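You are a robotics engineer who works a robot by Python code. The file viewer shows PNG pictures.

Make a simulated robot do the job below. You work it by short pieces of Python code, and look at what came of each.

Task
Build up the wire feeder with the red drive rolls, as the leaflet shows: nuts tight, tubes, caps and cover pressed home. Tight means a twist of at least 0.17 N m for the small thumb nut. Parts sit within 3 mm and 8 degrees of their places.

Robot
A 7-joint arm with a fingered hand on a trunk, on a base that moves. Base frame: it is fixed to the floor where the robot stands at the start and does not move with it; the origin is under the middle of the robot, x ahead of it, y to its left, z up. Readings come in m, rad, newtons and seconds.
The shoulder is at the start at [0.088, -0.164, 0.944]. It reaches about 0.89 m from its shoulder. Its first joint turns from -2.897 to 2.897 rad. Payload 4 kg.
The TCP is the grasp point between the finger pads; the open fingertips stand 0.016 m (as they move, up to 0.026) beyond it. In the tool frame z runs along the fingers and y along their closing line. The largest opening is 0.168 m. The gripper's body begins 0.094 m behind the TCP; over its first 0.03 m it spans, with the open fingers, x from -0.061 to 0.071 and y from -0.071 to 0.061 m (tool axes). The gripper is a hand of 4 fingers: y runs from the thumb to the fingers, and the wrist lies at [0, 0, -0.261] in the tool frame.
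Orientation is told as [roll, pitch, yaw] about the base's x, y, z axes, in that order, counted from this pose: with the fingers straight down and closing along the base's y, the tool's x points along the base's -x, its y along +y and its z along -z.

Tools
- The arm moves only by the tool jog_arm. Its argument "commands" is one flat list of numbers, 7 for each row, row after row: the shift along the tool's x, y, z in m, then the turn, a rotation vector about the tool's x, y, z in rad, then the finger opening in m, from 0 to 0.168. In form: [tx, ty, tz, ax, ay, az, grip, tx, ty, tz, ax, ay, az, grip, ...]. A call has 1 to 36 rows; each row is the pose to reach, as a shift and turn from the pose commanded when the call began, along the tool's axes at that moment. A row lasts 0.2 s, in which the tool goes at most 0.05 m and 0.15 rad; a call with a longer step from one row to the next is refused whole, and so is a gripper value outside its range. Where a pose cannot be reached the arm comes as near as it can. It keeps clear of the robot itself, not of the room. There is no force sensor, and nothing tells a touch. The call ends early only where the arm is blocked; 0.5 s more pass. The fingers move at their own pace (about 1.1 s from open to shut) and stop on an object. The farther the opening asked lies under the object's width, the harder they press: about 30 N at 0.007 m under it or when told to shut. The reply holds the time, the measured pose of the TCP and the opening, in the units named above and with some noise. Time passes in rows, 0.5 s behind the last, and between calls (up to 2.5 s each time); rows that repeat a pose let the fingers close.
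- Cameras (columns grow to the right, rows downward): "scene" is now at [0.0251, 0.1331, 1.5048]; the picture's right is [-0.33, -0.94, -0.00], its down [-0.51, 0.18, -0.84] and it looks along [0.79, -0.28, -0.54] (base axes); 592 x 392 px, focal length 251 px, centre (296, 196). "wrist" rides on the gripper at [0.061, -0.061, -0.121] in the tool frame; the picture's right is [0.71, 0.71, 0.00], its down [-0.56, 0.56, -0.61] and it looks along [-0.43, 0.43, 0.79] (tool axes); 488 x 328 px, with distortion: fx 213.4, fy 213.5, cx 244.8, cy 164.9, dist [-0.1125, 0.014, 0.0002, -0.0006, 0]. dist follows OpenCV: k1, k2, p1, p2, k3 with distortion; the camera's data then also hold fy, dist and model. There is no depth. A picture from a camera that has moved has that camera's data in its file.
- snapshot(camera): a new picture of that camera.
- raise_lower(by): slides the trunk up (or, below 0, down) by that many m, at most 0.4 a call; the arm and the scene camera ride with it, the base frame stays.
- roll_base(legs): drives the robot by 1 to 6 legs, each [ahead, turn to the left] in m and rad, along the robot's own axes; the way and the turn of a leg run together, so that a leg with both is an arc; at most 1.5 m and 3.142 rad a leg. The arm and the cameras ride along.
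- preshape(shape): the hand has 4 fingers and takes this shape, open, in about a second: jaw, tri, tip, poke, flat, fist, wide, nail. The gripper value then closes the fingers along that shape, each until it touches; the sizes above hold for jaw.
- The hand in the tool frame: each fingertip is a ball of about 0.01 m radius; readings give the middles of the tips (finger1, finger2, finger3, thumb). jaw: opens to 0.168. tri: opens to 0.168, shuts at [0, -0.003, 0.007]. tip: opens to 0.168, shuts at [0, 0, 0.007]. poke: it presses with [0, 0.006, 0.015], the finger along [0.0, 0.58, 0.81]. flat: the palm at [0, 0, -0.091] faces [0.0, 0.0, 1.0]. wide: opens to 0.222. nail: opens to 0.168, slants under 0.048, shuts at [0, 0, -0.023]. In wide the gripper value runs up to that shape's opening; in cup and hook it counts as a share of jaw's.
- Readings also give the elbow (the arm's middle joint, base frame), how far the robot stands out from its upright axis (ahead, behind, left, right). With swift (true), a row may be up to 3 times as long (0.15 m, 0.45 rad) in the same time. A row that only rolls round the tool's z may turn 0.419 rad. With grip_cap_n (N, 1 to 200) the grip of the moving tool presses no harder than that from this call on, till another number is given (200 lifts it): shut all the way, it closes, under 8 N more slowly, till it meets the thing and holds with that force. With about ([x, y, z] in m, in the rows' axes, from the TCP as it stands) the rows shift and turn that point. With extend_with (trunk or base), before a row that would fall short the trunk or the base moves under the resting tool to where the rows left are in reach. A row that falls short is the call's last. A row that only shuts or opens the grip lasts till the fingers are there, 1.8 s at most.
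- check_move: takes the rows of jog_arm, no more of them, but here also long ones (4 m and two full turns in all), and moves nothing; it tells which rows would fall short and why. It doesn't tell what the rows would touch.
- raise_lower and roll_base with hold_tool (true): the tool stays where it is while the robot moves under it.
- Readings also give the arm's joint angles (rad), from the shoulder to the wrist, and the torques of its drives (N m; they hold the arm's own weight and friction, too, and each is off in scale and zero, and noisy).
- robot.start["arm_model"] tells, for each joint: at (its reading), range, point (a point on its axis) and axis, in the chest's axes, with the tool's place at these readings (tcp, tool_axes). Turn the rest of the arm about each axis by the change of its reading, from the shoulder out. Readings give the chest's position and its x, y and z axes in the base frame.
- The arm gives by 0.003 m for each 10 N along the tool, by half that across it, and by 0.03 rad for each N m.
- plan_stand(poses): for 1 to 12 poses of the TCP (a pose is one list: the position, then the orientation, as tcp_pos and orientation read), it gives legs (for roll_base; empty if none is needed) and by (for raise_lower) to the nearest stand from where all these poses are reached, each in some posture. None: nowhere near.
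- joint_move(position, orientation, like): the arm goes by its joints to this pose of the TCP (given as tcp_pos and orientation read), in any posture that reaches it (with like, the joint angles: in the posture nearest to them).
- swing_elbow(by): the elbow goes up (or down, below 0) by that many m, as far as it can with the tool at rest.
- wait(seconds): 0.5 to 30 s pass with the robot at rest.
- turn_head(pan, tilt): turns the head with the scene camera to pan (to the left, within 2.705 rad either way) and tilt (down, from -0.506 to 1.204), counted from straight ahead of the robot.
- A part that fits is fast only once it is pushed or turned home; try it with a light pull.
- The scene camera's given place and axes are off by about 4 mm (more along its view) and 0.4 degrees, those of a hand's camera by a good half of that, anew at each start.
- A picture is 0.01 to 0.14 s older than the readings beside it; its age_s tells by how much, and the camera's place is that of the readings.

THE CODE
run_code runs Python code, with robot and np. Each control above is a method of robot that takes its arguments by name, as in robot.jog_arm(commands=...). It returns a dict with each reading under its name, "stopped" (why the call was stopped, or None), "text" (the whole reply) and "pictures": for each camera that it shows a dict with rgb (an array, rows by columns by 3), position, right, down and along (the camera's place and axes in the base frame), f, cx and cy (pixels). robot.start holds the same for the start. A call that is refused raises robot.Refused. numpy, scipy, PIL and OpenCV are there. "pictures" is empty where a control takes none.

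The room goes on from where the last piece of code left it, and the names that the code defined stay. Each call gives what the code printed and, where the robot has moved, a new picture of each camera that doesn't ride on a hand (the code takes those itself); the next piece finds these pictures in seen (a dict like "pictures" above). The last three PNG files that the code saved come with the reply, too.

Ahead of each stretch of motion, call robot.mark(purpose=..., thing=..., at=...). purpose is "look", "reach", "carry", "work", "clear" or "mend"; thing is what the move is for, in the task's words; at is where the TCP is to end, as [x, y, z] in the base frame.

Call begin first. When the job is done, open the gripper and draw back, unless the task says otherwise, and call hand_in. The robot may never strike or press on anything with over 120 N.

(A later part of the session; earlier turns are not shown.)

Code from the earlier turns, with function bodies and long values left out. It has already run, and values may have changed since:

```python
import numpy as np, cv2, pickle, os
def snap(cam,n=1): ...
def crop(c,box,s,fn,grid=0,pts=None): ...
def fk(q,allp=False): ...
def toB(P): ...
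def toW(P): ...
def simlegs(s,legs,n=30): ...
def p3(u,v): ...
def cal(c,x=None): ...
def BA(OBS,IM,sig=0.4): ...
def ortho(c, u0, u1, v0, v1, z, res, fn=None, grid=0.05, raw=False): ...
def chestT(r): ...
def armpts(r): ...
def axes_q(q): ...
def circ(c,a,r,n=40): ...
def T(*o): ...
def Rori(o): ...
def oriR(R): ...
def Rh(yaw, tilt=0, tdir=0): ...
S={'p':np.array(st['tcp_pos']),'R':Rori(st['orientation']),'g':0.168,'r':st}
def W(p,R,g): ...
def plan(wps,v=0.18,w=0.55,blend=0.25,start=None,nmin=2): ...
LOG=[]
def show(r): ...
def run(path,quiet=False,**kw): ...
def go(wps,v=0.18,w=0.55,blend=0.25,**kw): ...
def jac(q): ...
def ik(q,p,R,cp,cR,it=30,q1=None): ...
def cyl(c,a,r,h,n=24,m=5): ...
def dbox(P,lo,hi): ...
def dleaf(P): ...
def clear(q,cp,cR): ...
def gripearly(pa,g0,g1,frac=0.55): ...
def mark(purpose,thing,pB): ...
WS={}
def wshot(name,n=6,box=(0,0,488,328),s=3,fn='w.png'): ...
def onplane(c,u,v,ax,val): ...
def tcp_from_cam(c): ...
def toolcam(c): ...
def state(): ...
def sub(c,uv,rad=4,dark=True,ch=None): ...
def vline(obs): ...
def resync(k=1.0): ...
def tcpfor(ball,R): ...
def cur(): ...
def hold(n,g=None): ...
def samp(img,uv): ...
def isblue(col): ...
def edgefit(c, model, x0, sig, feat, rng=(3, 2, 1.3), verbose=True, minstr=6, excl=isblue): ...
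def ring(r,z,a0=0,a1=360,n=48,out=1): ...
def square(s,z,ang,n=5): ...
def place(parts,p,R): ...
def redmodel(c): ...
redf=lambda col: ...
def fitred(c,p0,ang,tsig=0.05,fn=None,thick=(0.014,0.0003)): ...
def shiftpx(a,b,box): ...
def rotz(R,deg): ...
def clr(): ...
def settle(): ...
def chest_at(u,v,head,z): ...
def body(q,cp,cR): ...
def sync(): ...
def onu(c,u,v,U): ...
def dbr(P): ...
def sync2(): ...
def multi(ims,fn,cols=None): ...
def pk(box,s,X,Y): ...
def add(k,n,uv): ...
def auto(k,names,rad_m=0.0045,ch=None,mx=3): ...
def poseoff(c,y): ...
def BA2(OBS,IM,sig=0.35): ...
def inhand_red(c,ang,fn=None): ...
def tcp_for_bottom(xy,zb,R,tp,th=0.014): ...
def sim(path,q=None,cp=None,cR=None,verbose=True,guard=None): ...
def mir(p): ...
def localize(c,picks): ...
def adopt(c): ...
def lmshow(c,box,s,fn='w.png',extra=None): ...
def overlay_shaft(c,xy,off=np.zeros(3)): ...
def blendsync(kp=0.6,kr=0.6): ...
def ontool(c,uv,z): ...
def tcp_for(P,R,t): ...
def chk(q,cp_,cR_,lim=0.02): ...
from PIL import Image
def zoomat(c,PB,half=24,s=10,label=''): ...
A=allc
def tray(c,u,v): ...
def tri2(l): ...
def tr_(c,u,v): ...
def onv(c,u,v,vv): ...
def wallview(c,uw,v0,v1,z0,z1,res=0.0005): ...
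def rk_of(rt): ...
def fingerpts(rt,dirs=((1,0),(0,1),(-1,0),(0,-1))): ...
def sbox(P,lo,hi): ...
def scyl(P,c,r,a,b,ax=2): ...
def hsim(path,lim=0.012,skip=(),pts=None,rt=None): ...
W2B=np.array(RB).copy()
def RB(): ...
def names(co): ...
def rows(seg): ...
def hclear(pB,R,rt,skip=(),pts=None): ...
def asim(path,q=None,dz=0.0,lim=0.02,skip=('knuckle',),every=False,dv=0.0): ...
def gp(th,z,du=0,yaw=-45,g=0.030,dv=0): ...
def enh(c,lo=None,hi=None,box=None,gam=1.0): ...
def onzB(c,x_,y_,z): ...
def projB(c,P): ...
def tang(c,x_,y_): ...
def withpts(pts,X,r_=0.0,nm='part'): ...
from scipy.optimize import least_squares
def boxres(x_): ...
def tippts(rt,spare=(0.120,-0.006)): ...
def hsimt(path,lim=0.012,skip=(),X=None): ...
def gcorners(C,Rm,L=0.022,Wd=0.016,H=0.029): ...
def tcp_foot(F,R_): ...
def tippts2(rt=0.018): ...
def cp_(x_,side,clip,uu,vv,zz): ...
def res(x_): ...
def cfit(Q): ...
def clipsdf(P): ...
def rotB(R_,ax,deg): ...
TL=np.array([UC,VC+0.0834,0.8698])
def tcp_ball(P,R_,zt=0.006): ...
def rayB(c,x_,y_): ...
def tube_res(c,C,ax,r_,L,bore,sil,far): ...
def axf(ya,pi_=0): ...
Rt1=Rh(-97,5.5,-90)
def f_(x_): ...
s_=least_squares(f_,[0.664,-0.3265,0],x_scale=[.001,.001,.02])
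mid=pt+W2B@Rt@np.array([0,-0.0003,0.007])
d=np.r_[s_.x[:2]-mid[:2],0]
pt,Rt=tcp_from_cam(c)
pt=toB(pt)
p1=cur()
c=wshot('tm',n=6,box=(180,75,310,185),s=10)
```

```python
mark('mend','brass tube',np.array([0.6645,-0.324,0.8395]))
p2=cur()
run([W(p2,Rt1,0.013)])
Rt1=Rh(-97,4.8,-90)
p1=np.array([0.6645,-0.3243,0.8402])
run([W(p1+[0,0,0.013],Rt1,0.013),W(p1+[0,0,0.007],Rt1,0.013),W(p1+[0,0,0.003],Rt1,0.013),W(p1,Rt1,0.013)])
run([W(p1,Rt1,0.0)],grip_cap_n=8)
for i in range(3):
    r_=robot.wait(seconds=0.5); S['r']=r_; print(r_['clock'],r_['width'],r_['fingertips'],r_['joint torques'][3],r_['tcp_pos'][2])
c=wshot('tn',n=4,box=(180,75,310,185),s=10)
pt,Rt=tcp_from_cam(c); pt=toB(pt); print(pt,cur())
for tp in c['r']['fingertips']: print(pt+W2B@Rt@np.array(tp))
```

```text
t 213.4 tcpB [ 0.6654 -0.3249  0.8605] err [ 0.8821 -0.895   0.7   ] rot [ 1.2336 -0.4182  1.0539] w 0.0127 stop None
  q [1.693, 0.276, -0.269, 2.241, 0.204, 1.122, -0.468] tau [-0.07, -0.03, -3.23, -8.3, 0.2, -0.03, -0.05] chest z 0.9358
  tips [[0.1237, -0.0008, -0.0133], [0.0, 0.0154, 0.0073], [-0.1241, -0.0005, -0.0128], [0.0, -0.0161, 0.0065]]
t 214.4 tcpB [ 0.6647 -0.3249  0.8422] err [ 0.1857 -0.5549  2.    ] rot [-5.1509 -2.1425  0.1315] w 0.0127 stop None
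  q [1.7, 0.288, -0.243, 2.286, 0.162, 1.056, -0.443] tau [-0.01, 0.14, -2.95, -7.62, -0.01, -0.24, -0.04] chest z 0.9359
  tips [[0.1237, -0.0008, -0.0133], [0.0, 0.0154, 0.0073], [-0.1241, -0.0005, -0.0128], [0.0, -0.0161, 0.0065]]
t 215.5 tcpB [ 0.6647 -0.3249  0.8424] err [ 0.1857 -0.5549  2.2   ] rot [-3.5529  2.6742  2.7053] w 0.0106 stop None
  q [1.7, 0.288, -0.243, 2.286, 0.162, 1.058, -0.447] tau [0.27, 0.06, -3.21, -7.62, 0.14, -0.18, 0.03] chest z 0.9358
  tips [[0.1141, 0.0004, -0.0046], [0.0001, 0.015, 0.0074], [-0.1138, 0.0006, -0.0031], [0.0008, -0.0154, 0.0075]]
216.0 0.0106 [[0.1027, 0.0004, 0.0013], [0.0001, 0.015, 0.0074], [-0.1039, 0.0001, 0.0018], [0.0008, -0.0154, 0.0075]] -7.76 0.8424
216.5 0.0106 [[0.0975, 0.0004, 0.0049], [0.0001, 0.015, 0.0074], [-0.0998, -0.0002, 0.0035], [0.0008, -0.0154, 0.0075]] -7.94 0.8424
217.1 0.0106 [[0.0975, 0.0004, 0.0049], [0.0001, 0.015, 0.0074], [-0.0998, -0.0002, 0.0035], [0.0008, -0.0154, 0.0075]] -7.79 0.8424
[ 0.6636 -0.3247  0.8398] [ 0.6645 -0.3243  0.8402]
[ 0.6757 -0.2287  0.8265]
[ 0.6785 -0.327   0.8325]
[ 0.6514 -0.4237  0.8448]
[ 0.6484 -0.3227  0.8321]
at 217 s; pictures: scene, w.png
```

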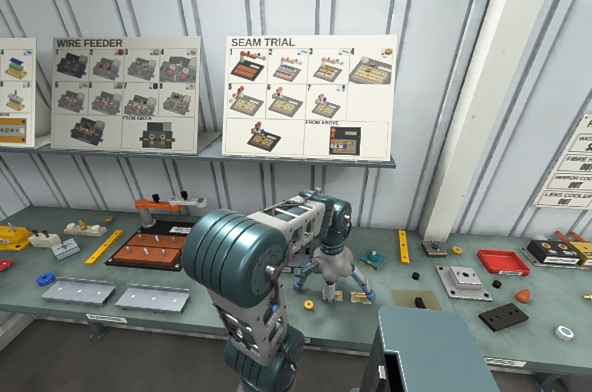

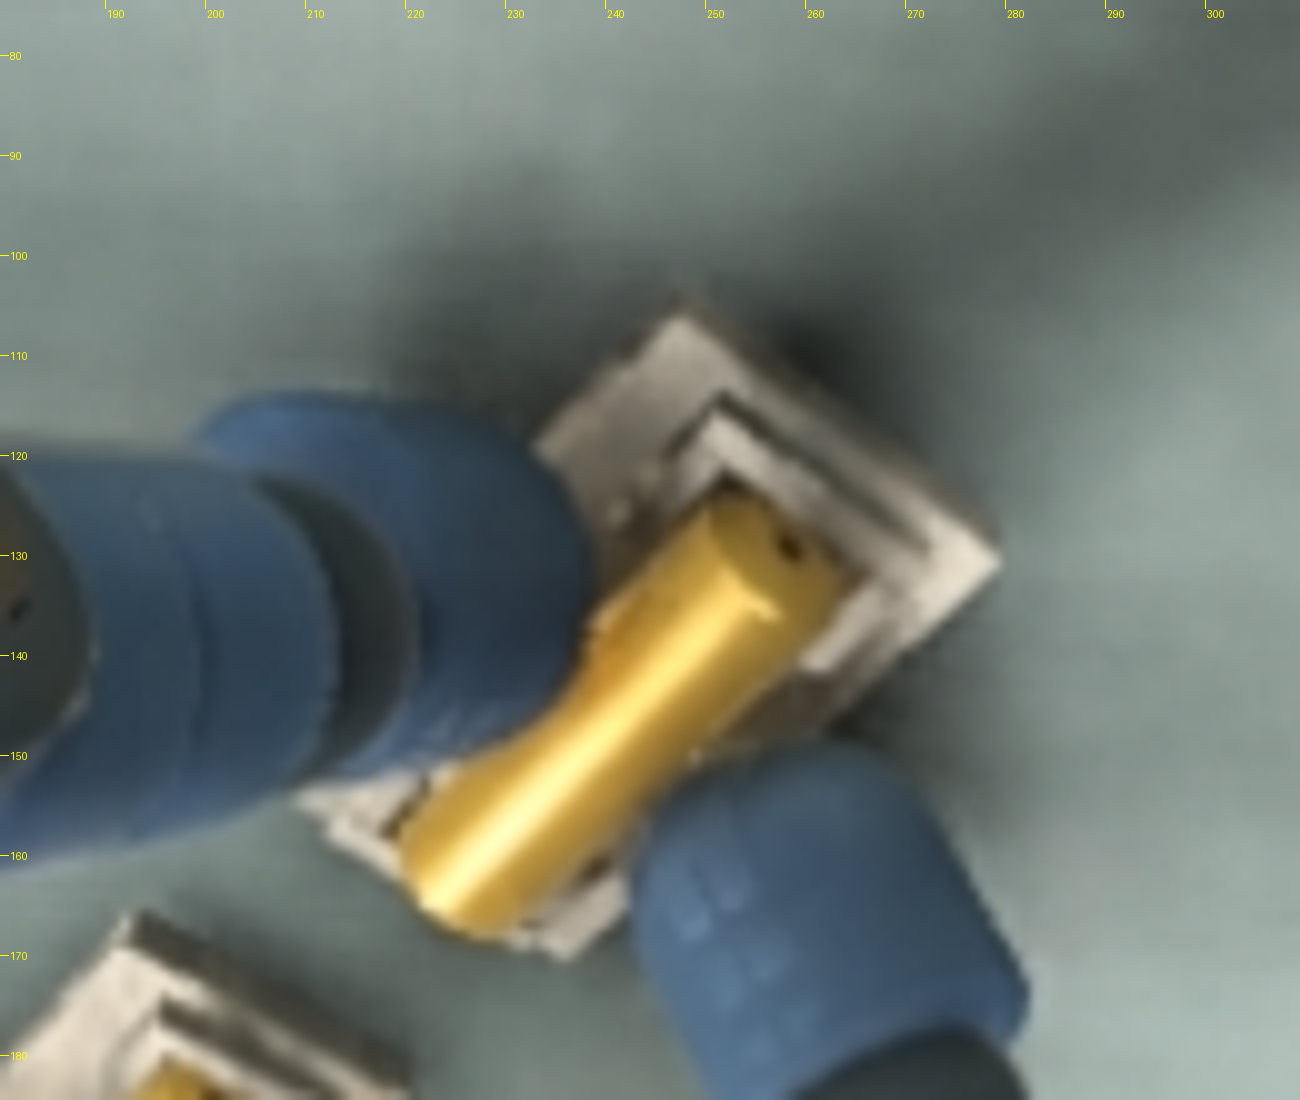

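```python
p1=cur()+[0,0,0.0012]
run([W(p1,Rt1,0.0)])
for i in range(2):
    r_=robot.wait(seconds=0.5); S['r']=r_; print(r_['clock'],r_['width'],r_['fingertips'],r_['joint torques'][3],r_['tcp_pos'][2])
c=wshot('to',n=4,box=(180,75,310,185),s=10)
pt,Rt=tcp_from_cam(c); pt=toB(pt); print(pt,cur())
for tp in c['r']['fingertips']: print(pt+W2B@Rt@np.array(tp))
```

```text
t 217.4 tcpB [ 0.6647 -0.3249  0.8425] err [ 0.1857 -0.5549  1.1   ] rot [-2.5603  2.5535  2.7064] w 0.0106 stop None
  q [1.7, 0.288, -0.243, 2.286, 0.161, 1.058, -0.447] tau [-0.17, 0.11, -3.58, -8.15, 0.34, 0.0, 0.01] chest z 0.9358
  tips [[0.0975, 0.0004, 0.0049], [0.0001, 0.015, 0.0074], [-0.0998, -0.0002, 0.0035], [0.0008, -0.0154, 0.0075]]
217.9 0.0106 [[0.0975, 0.0004, 0.0049], [0.0001, 0.015, 0.0074], [-0.0998, -0.0002, 0.0035], [0.0008, -0.0154, 0.0075]] -8.16 0.8425
218.4 0.0106 [[0.0975, 0.0004, 0.0049], [0.0001, 0.015, 0.0074], [-0.0998, -0.0002, 0.0035], [0.0008, -0.0154, 0.0075]] -8.26 0.8425
[ 0.6636 -0.3247  0.8399] [ 0.6645 -0.3243  0.8414]
[ 0.6757 -0.2287  0.8266]
[ 0.6785 -0.327   0.8326]
[ 0.6515 -0.4237  0.8449]
[ 0.6484 -0.3227  0.8322]
at 218 s; pictures: scene, w.png
```

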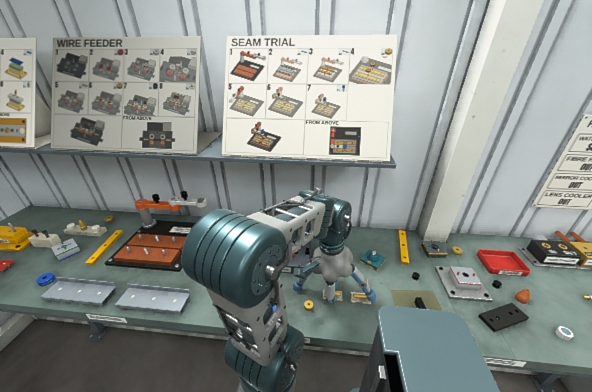

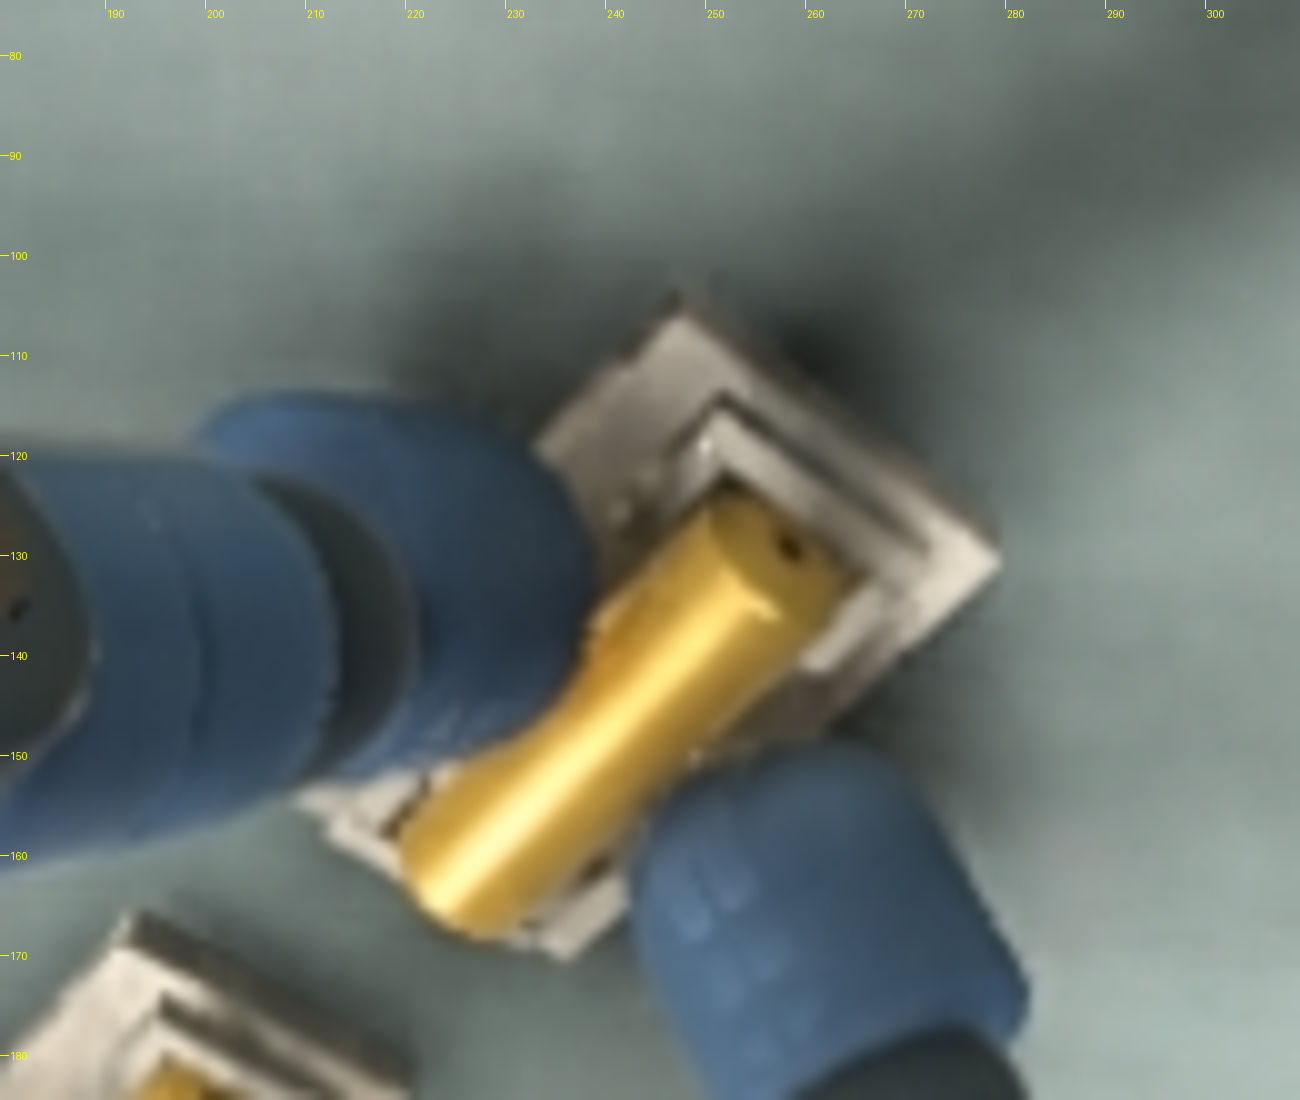

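```python
p1=cur()+[0,0,0.0008]
run([W(p1,Rt1,0.0)])
for i in range(2):
    r_=robot.wait(seconds=0.5); S['r']=r_; print(r_['clock'],r_['width'],r_['fingertips'],r_['joint torques'][3],r_['tcp_pos'][2])
c=wshot('tp',n=4,box=(180,75,310,185),s=10)
pt,Rt=tcp_from_cam(c); pt=toB(pt); print(pt,cur())
for tp in c['r']['fingertips']: print(pt+W2B@Rt@np.array(tp))
```

```text
t 218.8 tcpB [ 0.6647 -0.3249  0.8425] err [ 0.1857 -0.5549  0.3   ] rot [-2.5603  2.5535  2.7064] w 0.0105 stop None
  q [1.7, 0.288, -0.243, 2.286, 0.161, 1.058, -0.447] tau [0.04, -0.1, -4.02, -9.48, 0.41, 0.05, 0.0] chest z 0.9358
  tips [[0.0975, 0.0004, 0.0049], [0.0001, 0.015, 0.0074], [-0.0998, -0.0002, 0.0035], [0.0008, -0.0154, 0.0075]]
219.3 0.0105 [[0.0975, 0.0004, 0.0049], [0.0001, 0.015, 0.0074], [-0.0998, -0.0002, 0.0035], [0.0008, -0.0154, 0.0075]] -9.45 0.8425
219.8 0.0105 [[0.0975, 0.0004, 0.0049], [0.0001, 0.015, 0.0074], [-0.0998, -0.0002, 0.0035], [0.0008, -0.0154, 0.0075]] -9.5 0.8425
[ 0.6635 -0.3248  0.8399] [ 0.6645 -0.3243  0.8422]
[ 0.6756 -0.2288  0.8267]
[ 0.6784 -0.3271  0.8327]
[ 0.6514 -0.4238  0.8449]
[ 0.6483 -0.3228  0.8322]
at 220 s; pictures: scene, w.png
```

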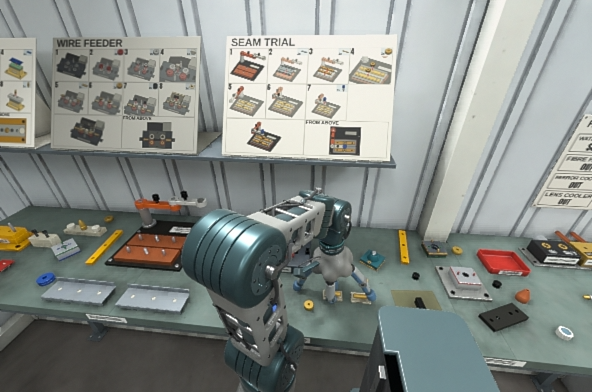

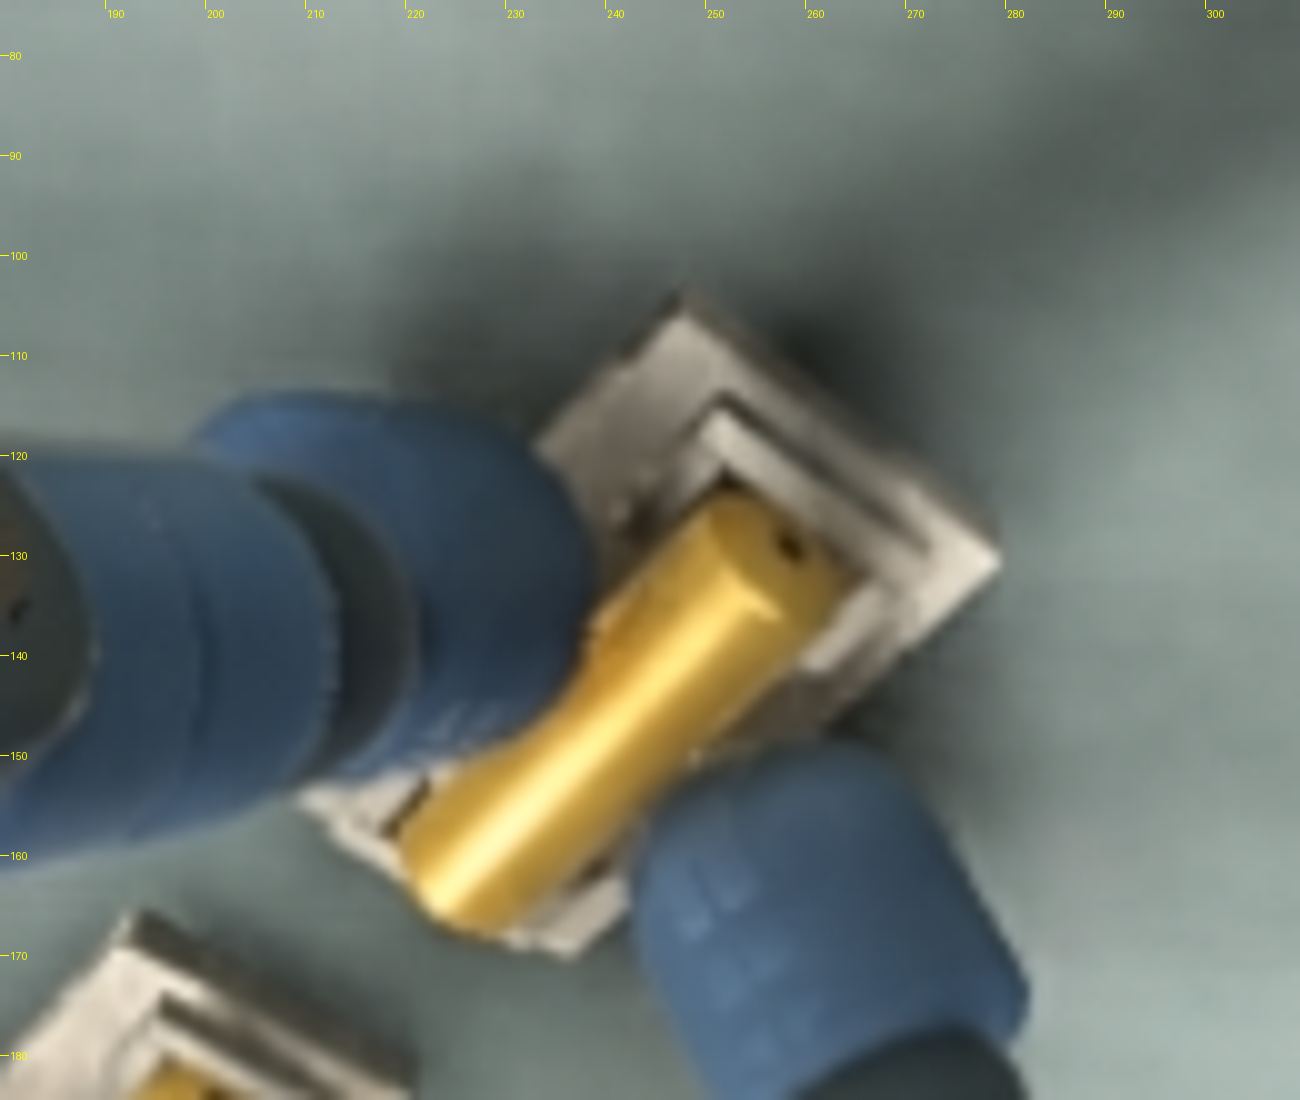

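```python
multi([(crop(enh(WS[k],90,250),(205,95,290,175),10,'a.png',5),Image.open('a.png').copy())[1] for k in ['th','tg']],'m.png',2)
multi([(crop(enh(WS[k],120,255),b_,12,'a.png',5),Image.open('a.png').copy())[1] for k,b_ in [('ta',(168,142,228,197)),('th',(165,160,225,215))]],'a.png',2)
c=WS['th']
for nm,p_ in {'nearU front open end':(243,128),'nearU front corner':(253.5,116.5),'nearU rear open':(263,143),'far U rear open':(243,159.5),'far U front':(223,150)}.items():
    print(nm,[onzB(c,*p_,z)[:2].round(4) for z in (0.828,0.831)])
```

```text
nearU front open end [array([ 0.6563, -0.3153]), array([ 0.6553, -0.3136])]
nearU front corner [array([ 0.6561, -0.3038]), array([ 0.655 , -0.3024])]
nearU rear open [array([ 0.6752, -0.316 ]), array([ 0.6737, -0.3143])]
far U rear open [array([ 0.674, -0.338]), array([ 0.6725, -0.3358])]
far U front [array([ 0.6568, -0.3404]), array([ 0.6557, -0.3381])]
at 220 s; pictures: m.png, a.png
```

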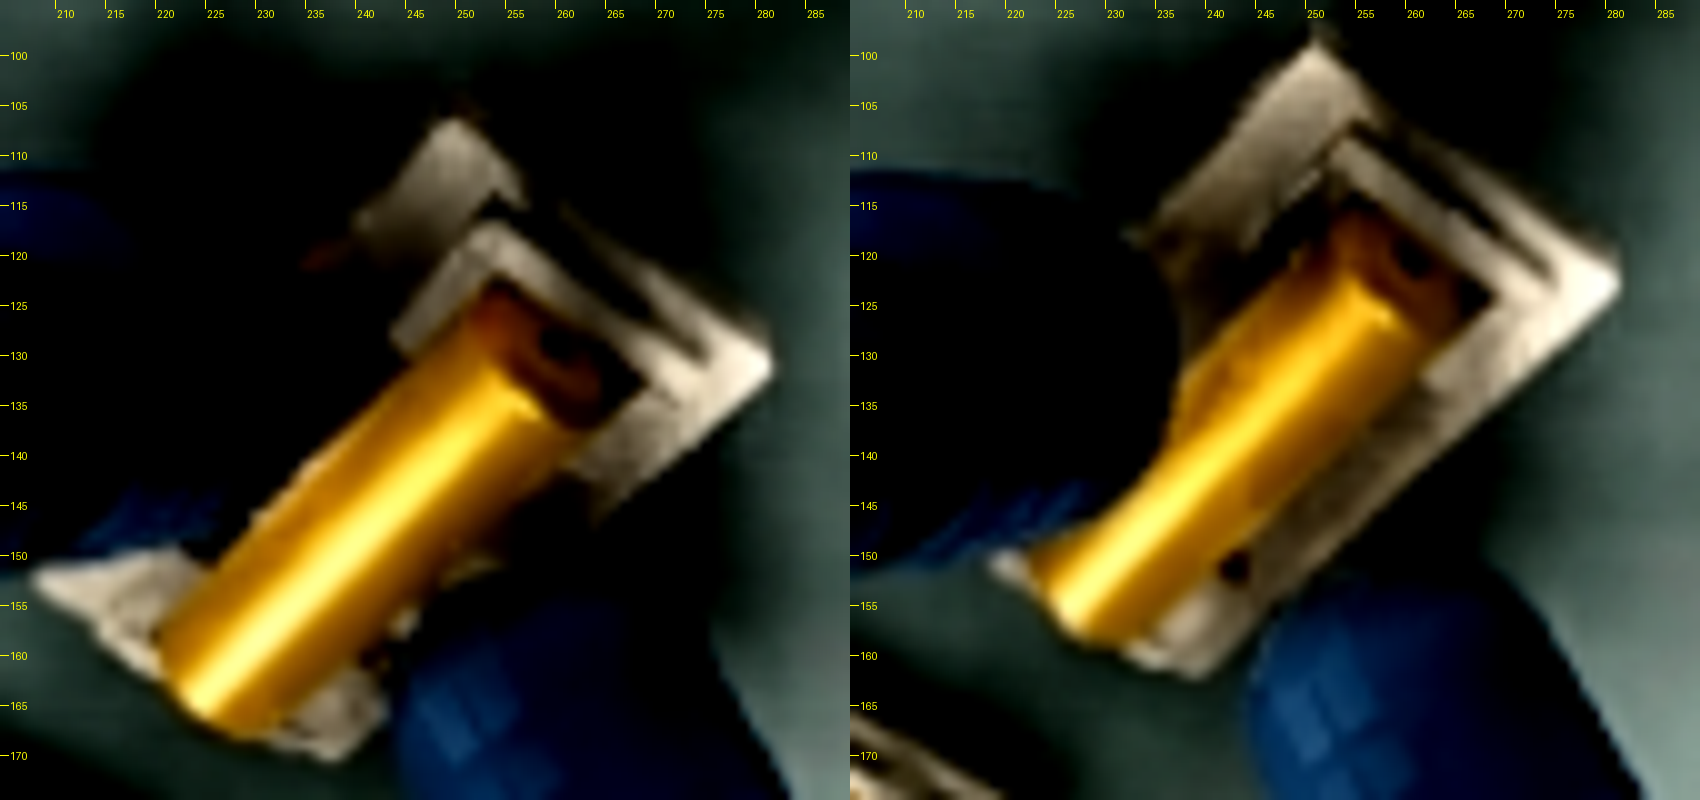

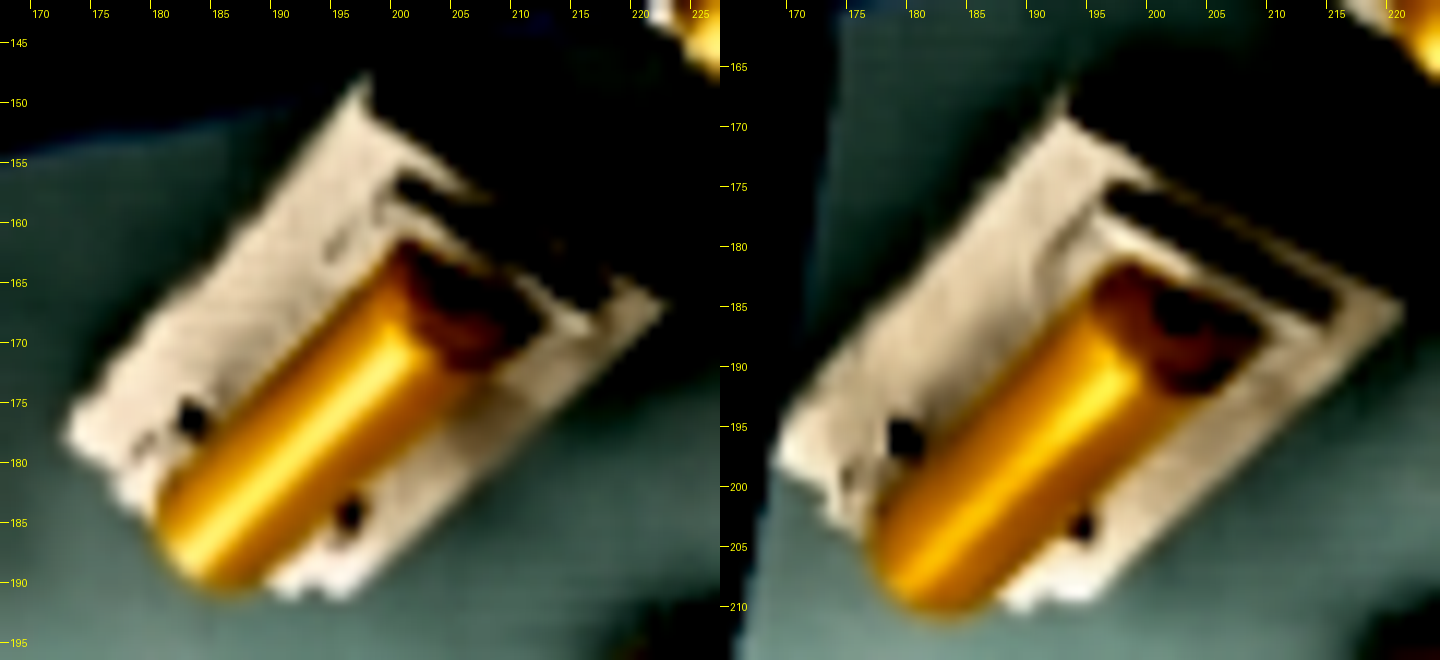

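```python
p1=cur()
run([W(p1+[0,0,0.0002],Rt1,0.0)],grip_cap_n=15)
run([W(p1+[0,0,0.001],Rt1,0.0),W(p1+[0,0,0.002],Rt1,0.0)])
c=wshot('tq',n=4,box=(180,75,310,185),s=10)
```

```text
t 220.5 tcpB [ 0.6647 -0.3249  0.8425] err [ 0.1857 -0.5549  0.1   ] rot [-2.5603  2.5535  2.7064] w 0.0103 stop None
  q [1.7, 0.288, -0.244, 2.286, 0.162, 1.058, -0.449] tau [-0.09, -0.02, -4.14, -9.46, 0.46, -0.33, 0.06] chest z 0.9358
  tips [[0.0978, 0.0014, 0.0045], [0.0001, 0.015, 0.0074], [-0.0979, -0.0002, 0.0055], [0.0008, -0.0154, 0.0075]]
t 221.1 tcpB [ 0.6648 -0.3254  0.8419] err [ 0.3231 -1.0756 -2.3   ] rot [-2.4434  3.5401  4.6219] w 0.0103 stop None
  q [1.7, 0.288, -0.244, 2.285, 0.161, 1.061, -0.449] tau [0.26, -0.01, -5.04, -11.81, 0.57, -0.19, 0.06] chest z 0.9357
  tips [[0.0983, -0.0003, 0.0048], [0.0001, 0.015, 0.0074], [-0.0974, -0.0007, 0.0051], [0.0008, -0.0154, 0.0075]]
at 221 s; pictures: scene, w.png
```

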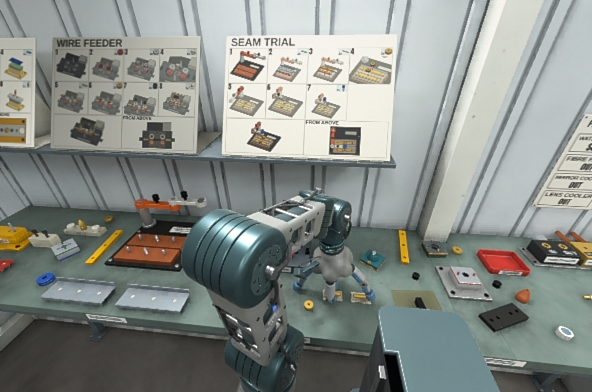

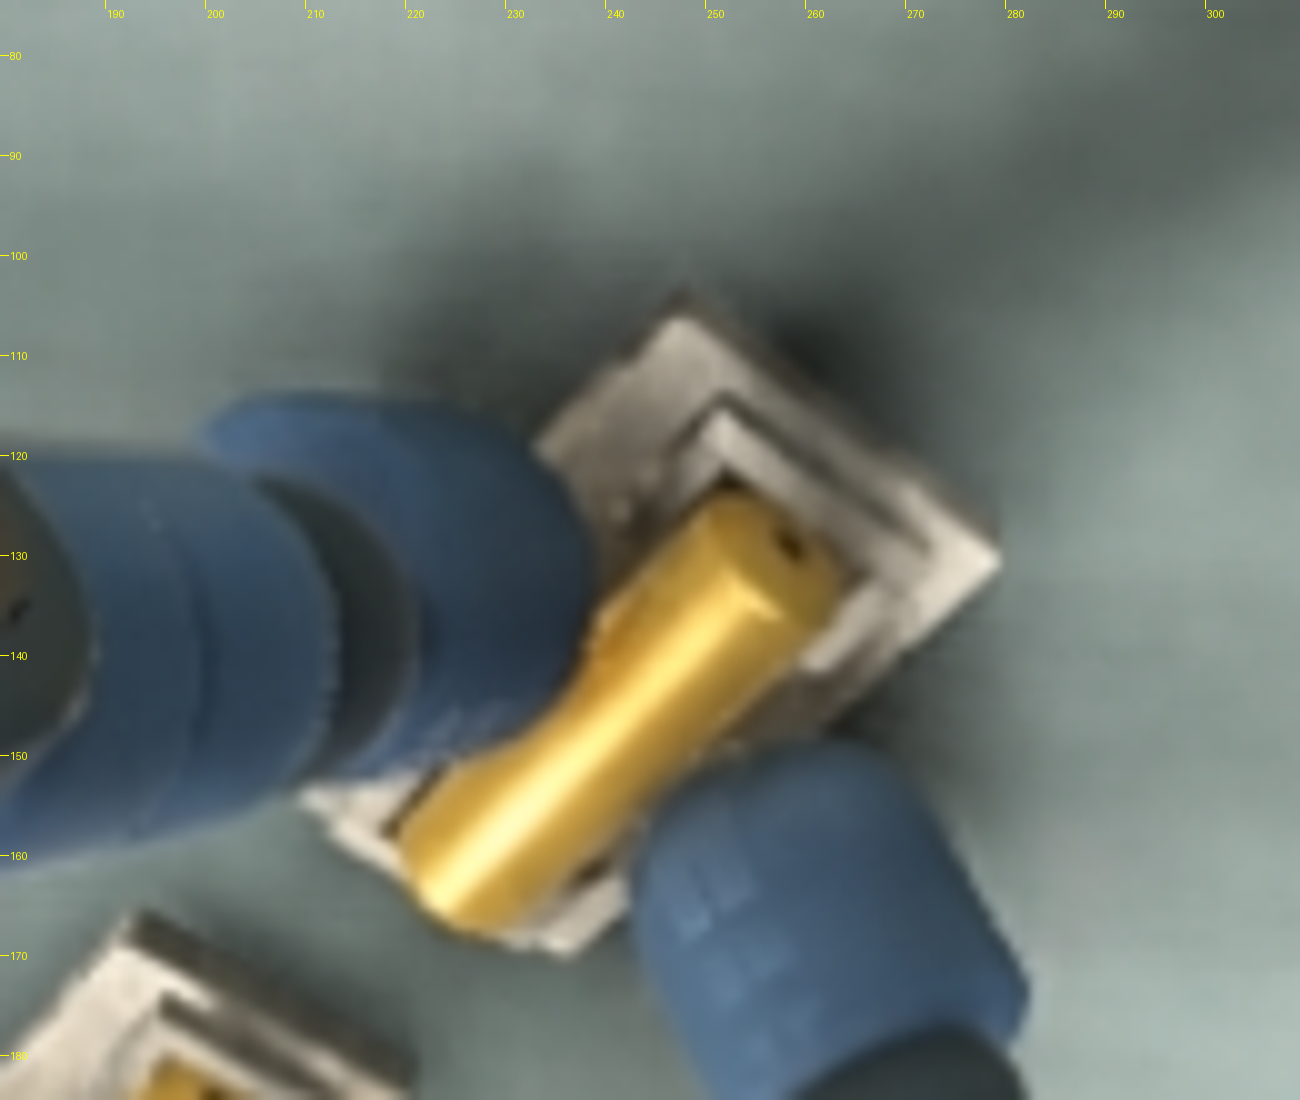

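```python
run([W(cur()+[0,0,-0.003],Rt1,0.0)])
multi([(crop(enh(WS[k],60,255),b_,13,'a.png',5),Image.open('a.png').copy())[1] for k,b_ in [('ta',(168,140,228,197)),('th',(163,158,225,215))]],'a.png',2)
crop(enh(WS['ta'],60,255),(235,84,287,125),22,'b.png',5);
```

```text
t 221.5 tcpB [ 0.6648 -0.3254  0.8419] err [ 0.3231 -1.0756  0.7   ] rot [-2.5628  2.5509  4.7064] w 0.0104 stop None
  q [1.7, 0.288, -0.243, 2.285, 0.161, 1.058, -0.449] tau [-0.24, 0.31, -3.63, -8.97, 0.27, -0.69, 0.16] chest z 0.936
  tips [[0.0983, -0.0003, 0.0048], [0.0001, 0.015, 0.0074], [-0.0974, -0.0007, 0.0051], [0.0008, -0.0154, 0.0075]]
at 222 s; pictures: scene, a.png, b.png
```

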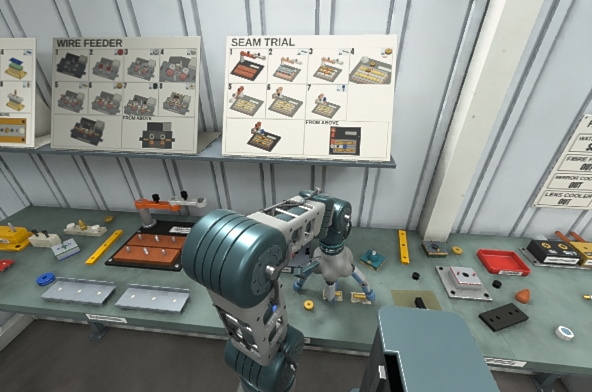

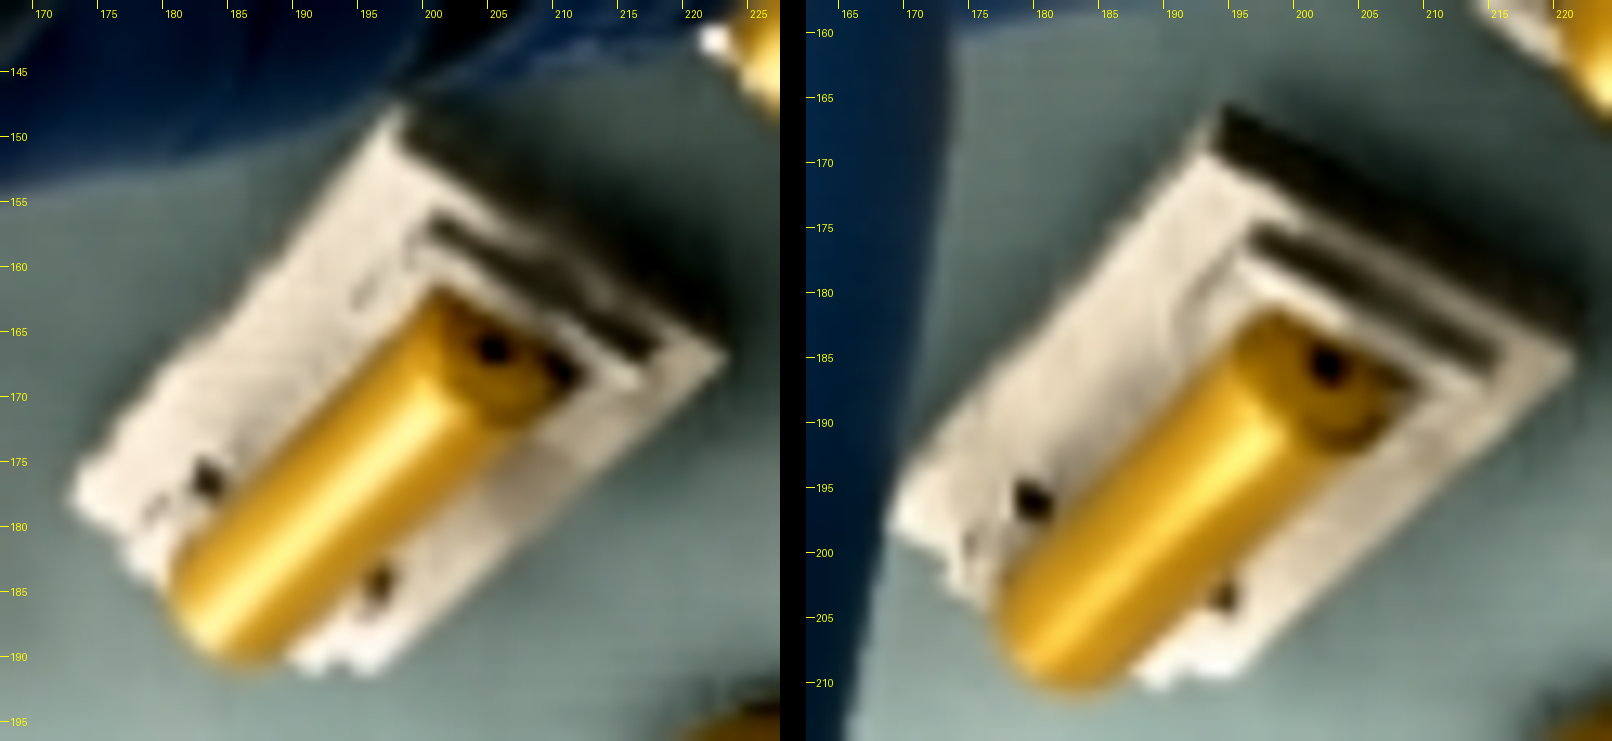

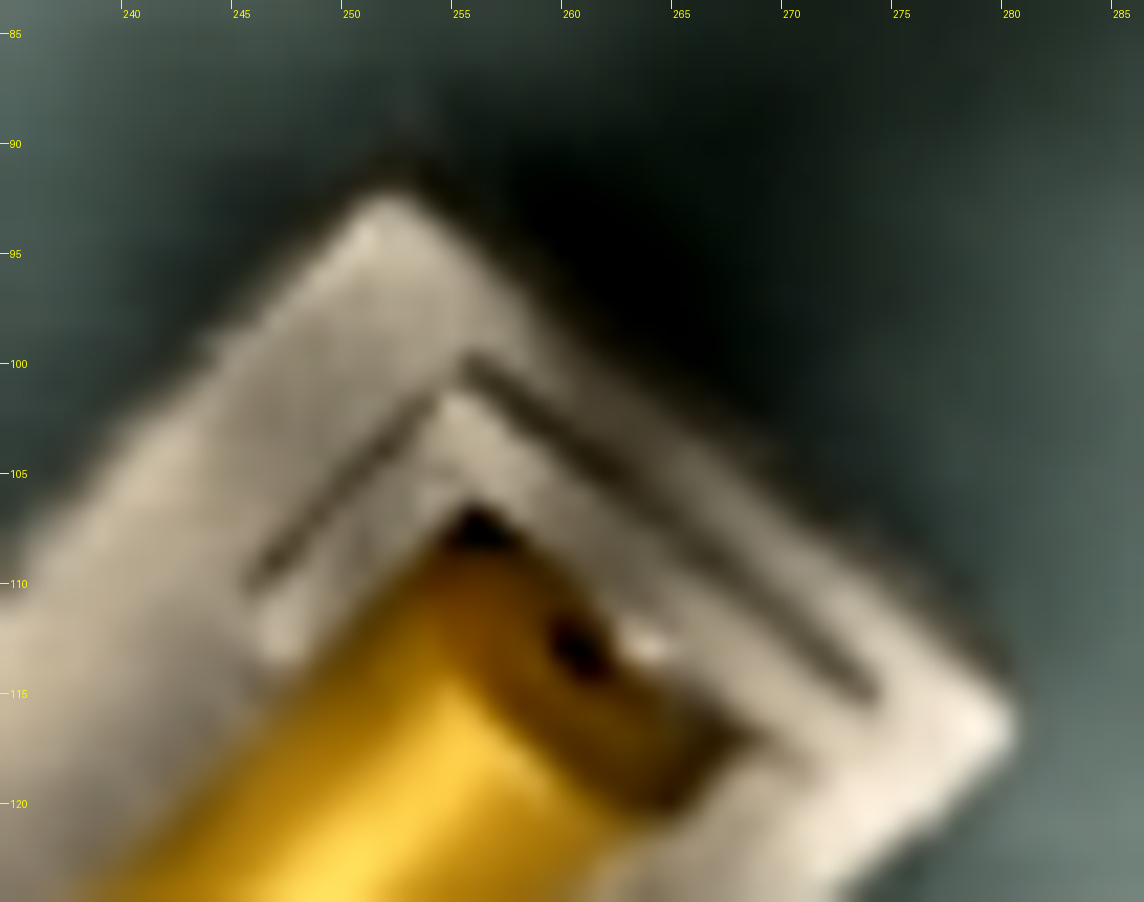

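```python
def res(x_):
    u0,v0,hw,hl,zp,ww,wl,zw,zt,tu,tv=x_[:11]
    R_=[]
    obs={'th':[((u0-hw,v0+hl,0.82),(194.3,165.3)),((u0-hw,v0+hl,zp),(193,169.3)),((u0+hw,v0+hl,zp),(222,185.3)),((u0+hw,v0+hl,0.82),(223.2,181.3)),((u0-hw,v0-hl,zp),(168.3,197.7)),((u0+hw,v0-hl,zp),(195.5,210.3)),
               ((u0-ww,v0+wl,zp),(197,174.3)),((u0-ww,v0+wl,zw),(196,177.3)),((u0+ww,v0+wl,zp),(216.3,184.7)),((u0+ww,v0+wl,zw),(215.3,187.3)),((u0-ww,v0-wl,zw),(173.3,202.5)),((u0+ww,v0-wl,zw),(190,210.7)),((u0+tu,v0+tv+0.02,zt),(202.7,185.6))],
         'ta':[((u0-hw,v0+hl,0.82),(198.7,147)),((u0-hw,v0+hl,zp),(197.7,150.5)),((u0+hw,v0+hl,zp),(223.7,167)),((u0-hw,v0-hl,zp),(172.5,178)),((u0+hw,v0-hl,zp),(196.5,191.7)),
               ((u0-ww,v0+wl,zp),(201,155.5)),((u0-ww,v0+wl,zw),(200.3,158)),((u0+ww,v0+wl,zp),(218.5,166)),((u0+ww,v0+wl,zw),(217.5,168.3)),((u0-ww,v0-wl,zw),(177,183)),((u0+ww,v0-wl,zw),(192,191.7)),((u0+tu,v0+tv+0.02,zt),(205.5,166.3))]}
    for i,(k,L_) in enumerate(obs.items()):
        off=x_[11+3*i:14+3*i]
        for P_,uv in L_: R_+=list(np.ravel(projB(WS[k],np.array(P_)+off))-uv)
    return np.r_[R_,x_[11:]/0.003,tu/0.0008,tv/0.0008]
s_=least_squares(res,np.r_[0.665,-0.403,0.015,0.0265,0.824,0.009,0.023,0.828,0.831,0,0,np.zeros(6)],x_scale=0.001)
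print(dict(zip('u0 v0 hw hl zp ww wl zw zt tu tv'.split(),s_.x[:11].round(4))),s_.x[11:].round(4),np.sqrt(np.mean(s_.fun**2)))
```

```text
{'u0': np.float64(0.6652), 'v0': np.float64(-0.4033), 'hw': np.float64(0.0152), 'hl': np.float64(0.0262), 'zp': np.float64(0.8253), 'ww': np.float64(0.0098), 'wl': np.float64(0.024), 'zw': np.float64(0.8294), 'zt': np.float64(0.8306), 'tu': np.float64(-0.0004), 'tv': np.float64(-0.0002)} [ 0.0005 -0.0003 -0.0006 -0.0005  0.0003  0.0002] 0.2736981111405856
at 222 s; pictures: none, as the robot has not moved
```

```python
for p_,R_,g_,r_ in LOG:
    if 'tcp_pos' in r_ and r_['tcp_pos'][2]<0.85:
        tz=(R_[:,2]); tips=np.array(r_['fingertips']); Z=r_['tcp_pos'][2]+tips@R_[2]
        print(r_['clock'],'cmd',round(p_[2],4),'z',r_['tcp_pos'][2],'tilt',round(np.degrees(np.arccos(-tz[2])),1),'g',round(g_,3),'w',r_['width'],'ballz',Z.round(4),'r',np.hypot(tips[:,0],tips[:,1]).round(4),'tau',r_['joint torques'][2:4],r_['joint torques'][5])
```

```text
19.6 cmd 0.8433 z 0.844 tilt 8.0 g 0.052 w 0.0526 ballz [0.8349 0.842  0.8404 0.8334] r [0.0362 0.0358 0.0362 0.0361] tau [-10.44, -8.73] -0.13
21.1 cmd 0.8405 z 0.843 tilt 8.0 g 0.0 w 0.0334 ballz [0.834  0.839  0.8385 0.8335] r [0.029  0.0268 0.026  0.027 ] tau [-10.53, -8.07] -0.27
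56.8 cmd 0.836 z 0.8412 tilt 4.5 g 0.052 w 0.0539 ballz [0.8317 0.8358 0.8377 0.832 ] r [0.0362 0.0361 0.0351 0.0365] tau [-7.71, -7.04] 0.4
58.1 cmd 0.8385 z 0.8421 tilt 4.5 g 0.052 w 0.0538 ballz [0.8326 0.8367 0.8386 0.8329] r [0.0362 0.0361 0.0351 0.0365] tau [-7.22, -8.99] -0.19
60.6 cmd 0.8428 z 0.8426 tilt 10.0 g 0.044 w 0.045 ballz [0.8322 0.8414 0.8399 0.833 ] r [0.0313 0.0322 0.0333 0.0308] tau [-7.86, -9.08] -0.08
62.4 cmd 0.836 z 0.8387 tilt 3.5 g 0.054 w 0.054 ballz [0.8311 0.8332 0.8333 0.8313] r [0.0359 0.0356 0.0372 0.0348] tau [-6.51, -5.83] -0.34
63.5 cmd 0.8373 z 0.8385 tilt 3.5 g 0.0 w 0.0454 ballz [0.8331 0.8361 0.8356 0.8328] r [0.0255 0.0265 0.0281 0.0271] tau [-9.2, -8.31] -0.18
64.7 cmd 0.8463 z 0.8458 tilt 7.0 g 0 w 0.0453 ballz [0.8394 0.8446 0.8439 0.8389] r [0.0255 0.0265 0.0281 0.0271] tau [-8.72, -9.5] -0.13
91.2 cmd 0.842 z 0.8427 tilt 7.0 g 0.038 w 0.0411 ballz [0.8352 0.8386 0.8398 0.8368] r [0.0245 0.0267 0.0275 0.0266] tau [-9.49, -7.0] 0.35
93.7 cmd 0.8365 z 0.8392 tilt 3.0 g 0.051 w 0.0516 ballz [0.8321 0.8328 0.8333 0.8326] r [0.0341 0.0347 0.0352 0.0335] tau [-9.58, -7.93] -0.32
95.4 cmd 0.836 z 0.8374 tilt 3.0 g 0.0 w 0.0433 ballz [0.8324 0.8334 0.8341 0.8319] r [0.026  0.0247 0.0263 0.0272] tau [-10.94, -8.32] -0.12
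116.4 cmd 0.8383 z 0.841 tilt 6.0 g 0.05 w 0.0498 ballz [0.8324 0.8359 0.8377 0.8326] r [0.0332 0.034  0.0338 0.0355] tau [-3.28, -7.54] -0.16
117.6 cmd 0.8383 z 0.8389 tilt 6.0 g 0.0 w 0.0435 ballz [0.8324 0.8364 0.8375 0.8331] r [0.026  0.0246 0.0246 0.0272] tau [-4.51, -8.84] -0.14
139.5 cmd 0.844 z 0.844 tilt 11.0 g 0.039 w 0.0387 ballz [0.8333 0.8425 0.8416 0.8331] r [0.0293 0.0289 0.0286 0.0286] tau [-8.26, -8.65] -0.05
141.9 cmd 0.8378 z 0.8404 tilt 5.0 g 0.052 w 0.0515 ballz [0.8318 0.8361 0.8353 0.8307] r [0.0343 0.0357 0.0353 0.0353] tau [-8.45, -7.91] -0.43
143.8 cmd 0.8378 z 0.8377 tilt 5.0 g 0.0 w 0.0355 ballz [0.8296 0.8323 0.8325 0.8295] r [0.026  0.0254 0.0251 0.0253] tau [-9.03, -7.69] -0.39
197.3 cmd 0.8385 z 0.8407 tilt 7.0 g 0.009 w 0.0221 ballz [0.8277 0.8384 0.8518 0.8369] r [0.1077 0.0108 0.1063 0.0161] tau [-2.92, -7.11] -0.05
199.6 cmd 0.839 z 0.8426 tilt 7.0 g 0.014 w 0.0163 ballz [0.8311 0.8389 0.8595 0.8379] r [0.1116 0.0103 0.1114 0.0126] tau [-2.29, -5.62] 0.16
200.5 cmd 0.839 z 0.8428 tilt 7.0 g 0.0 w 0.0159 ballz [0.8302 0.84   0.8546 0.8381] r [0.107  0.0111 0.1057 0.0126] tau [-2.06, -5.28] 0.04
205.5 cmd 0.8368 z 0.8399 tilt 5.5 g 0.016 w 0.0162 ballz [0.8406 0.8335 0.864  0.8329] r [0.1239 0.016  0.124  0.0173] tau [-1.88, -4.49] 0.15
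206.4 cmd 0.8368 z 0.8419 tilt 5.5 g 0.0 w 0.0091 ballz [0.8422 0.8349 0.866  0.8334] r [0.1238 0.019  0.124  0.0111] tau [-1.3, -5.75] -1.09
210.0 cmd 0.8395 z 0.8413 tilt 5.5 g 0.013 w 0.013 ballz [0.8419 0.8344 0.8664 0.834 ] r [0.1241 0.0155 0.1244 0.0168] tau [-2.8, -7.16] -0.36
210.9 cmd 0.8398 z 0.8415 tilt 5.5 g 0.0 w 0.0107 ballz [0.8369 0.8346 0.8604 0.8339] r [0.1188 0.0155 0.1179 0.0146] tau [-2.89, -7.62] -0.21
214.4 cmd 0.8402 z 0.8422 tilt 4.8 g 0.013 w 0.0127 ballz [0.8452 0.8351 0.8653 0.8356] r [0.1237 0.0154 0.1241 0.0161] tau [-2.95, -7.62] -0.24
215.5 cmd 0.8402 z 0.8424 tilt 4.8 g 0.0 w 0.0106 ballz [0.8375 0.8352 0.8549 0.8347] r [0.1141 0.015  0.1138 0.0154] tau [-3.21, -7.62] -0.18
217.4 cmd 0.8414 z 0.8425 tilt 4.8 g 0.0 w 0.0106 ballz [0.8295 0.8353 0.8473 0.8348] r [0.0975 0.015  0.0998 0.0154] tau [-3.58, -8.15] 0.0
218.8 cmd 0.8422 z 0.8425 tilt 4.8 g 0.0 w 0.0105 ballz [0.8295 0.8353 0.8473 0.8348] r [0.0975 0.015  0.0998 0.0154] tau [-4.02, -9.48] 0.05
220.5 cmd 0.8424 z 0.8425 tilt 4.8 g 0.0 w 0.0103 ballz [0.8299 0.8353 0.8451 0.8348] r [0.0978 0.015  0.0979 0.0154] tau [-4.14, -9.46] -0.33
221.1 cmd 0.8442 z 0.8419 tilt 4.8 g 0.0 w 0.0103 ballz [0.8289 0.8347 0.8449 0.8342] r [0.0983 0.015  0.0974 0.0154] tau [-5.04, -11.81] -0.19
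221.5 cmd 0.8412 z 0.8419 tilt 4.8 g 0.0 w 0.0104 ballz [0.8289 0.8347 0.8449 0.8342] r [0.0983 0.015  0.0974 0.0154] tau [-3.63, -8.97] -0.69
at 222 s; pictures: none, as the robot has not moved
```

```python
im=ortho(A['c3'],0.54,0.99,-0.85,-0.2,0.82,0.0006,'m.png',0.05)
Re=Rh(-1,2,-20)
pe=tcp_ball([0.6645,-0.3262,0.8368],Re,0.0064)
p0=cur()
pa=[W(p0,Rt1,0.02)]
pa+=plan([W(p0+[0,0,0.02],Rt1,0.024),W(pe+[0,0,0.026],Rh(-50,3,-50),0.04),W(pe+[0,0,0.016],Re,0.048)],start=pa[-1],v=0.1,w=0.68)
hsimt(pa,lim=0.015); asim(pa); print([round(float(w[2]),3) for w in pa]); print(robot.check_move(commands=rows(pa))['text'][:100])
```

```text
{'bench': (0.0048, 'f1d0.0', 0), 'tube2': (0.0119, 'f1d0.0', 16)}
n 17 q [ 2.01 -0.08 -0.3   2.26 -0.    1.14 -1.91] e 0.0 {}
[0.02, 0.02, 0.023, 0.026, 0.028, 0.031, 0.034, 0.036, 0.039, 0.041, 0.042, 0.043, 0.045, 0.046, 0.047, 0.048, 0.048]
every row is in reach
fingertips at the last pose, as now bent (base frame): [[0.602, -0.254, 0.852]
at 222 s; pictures: scene, m.png
```

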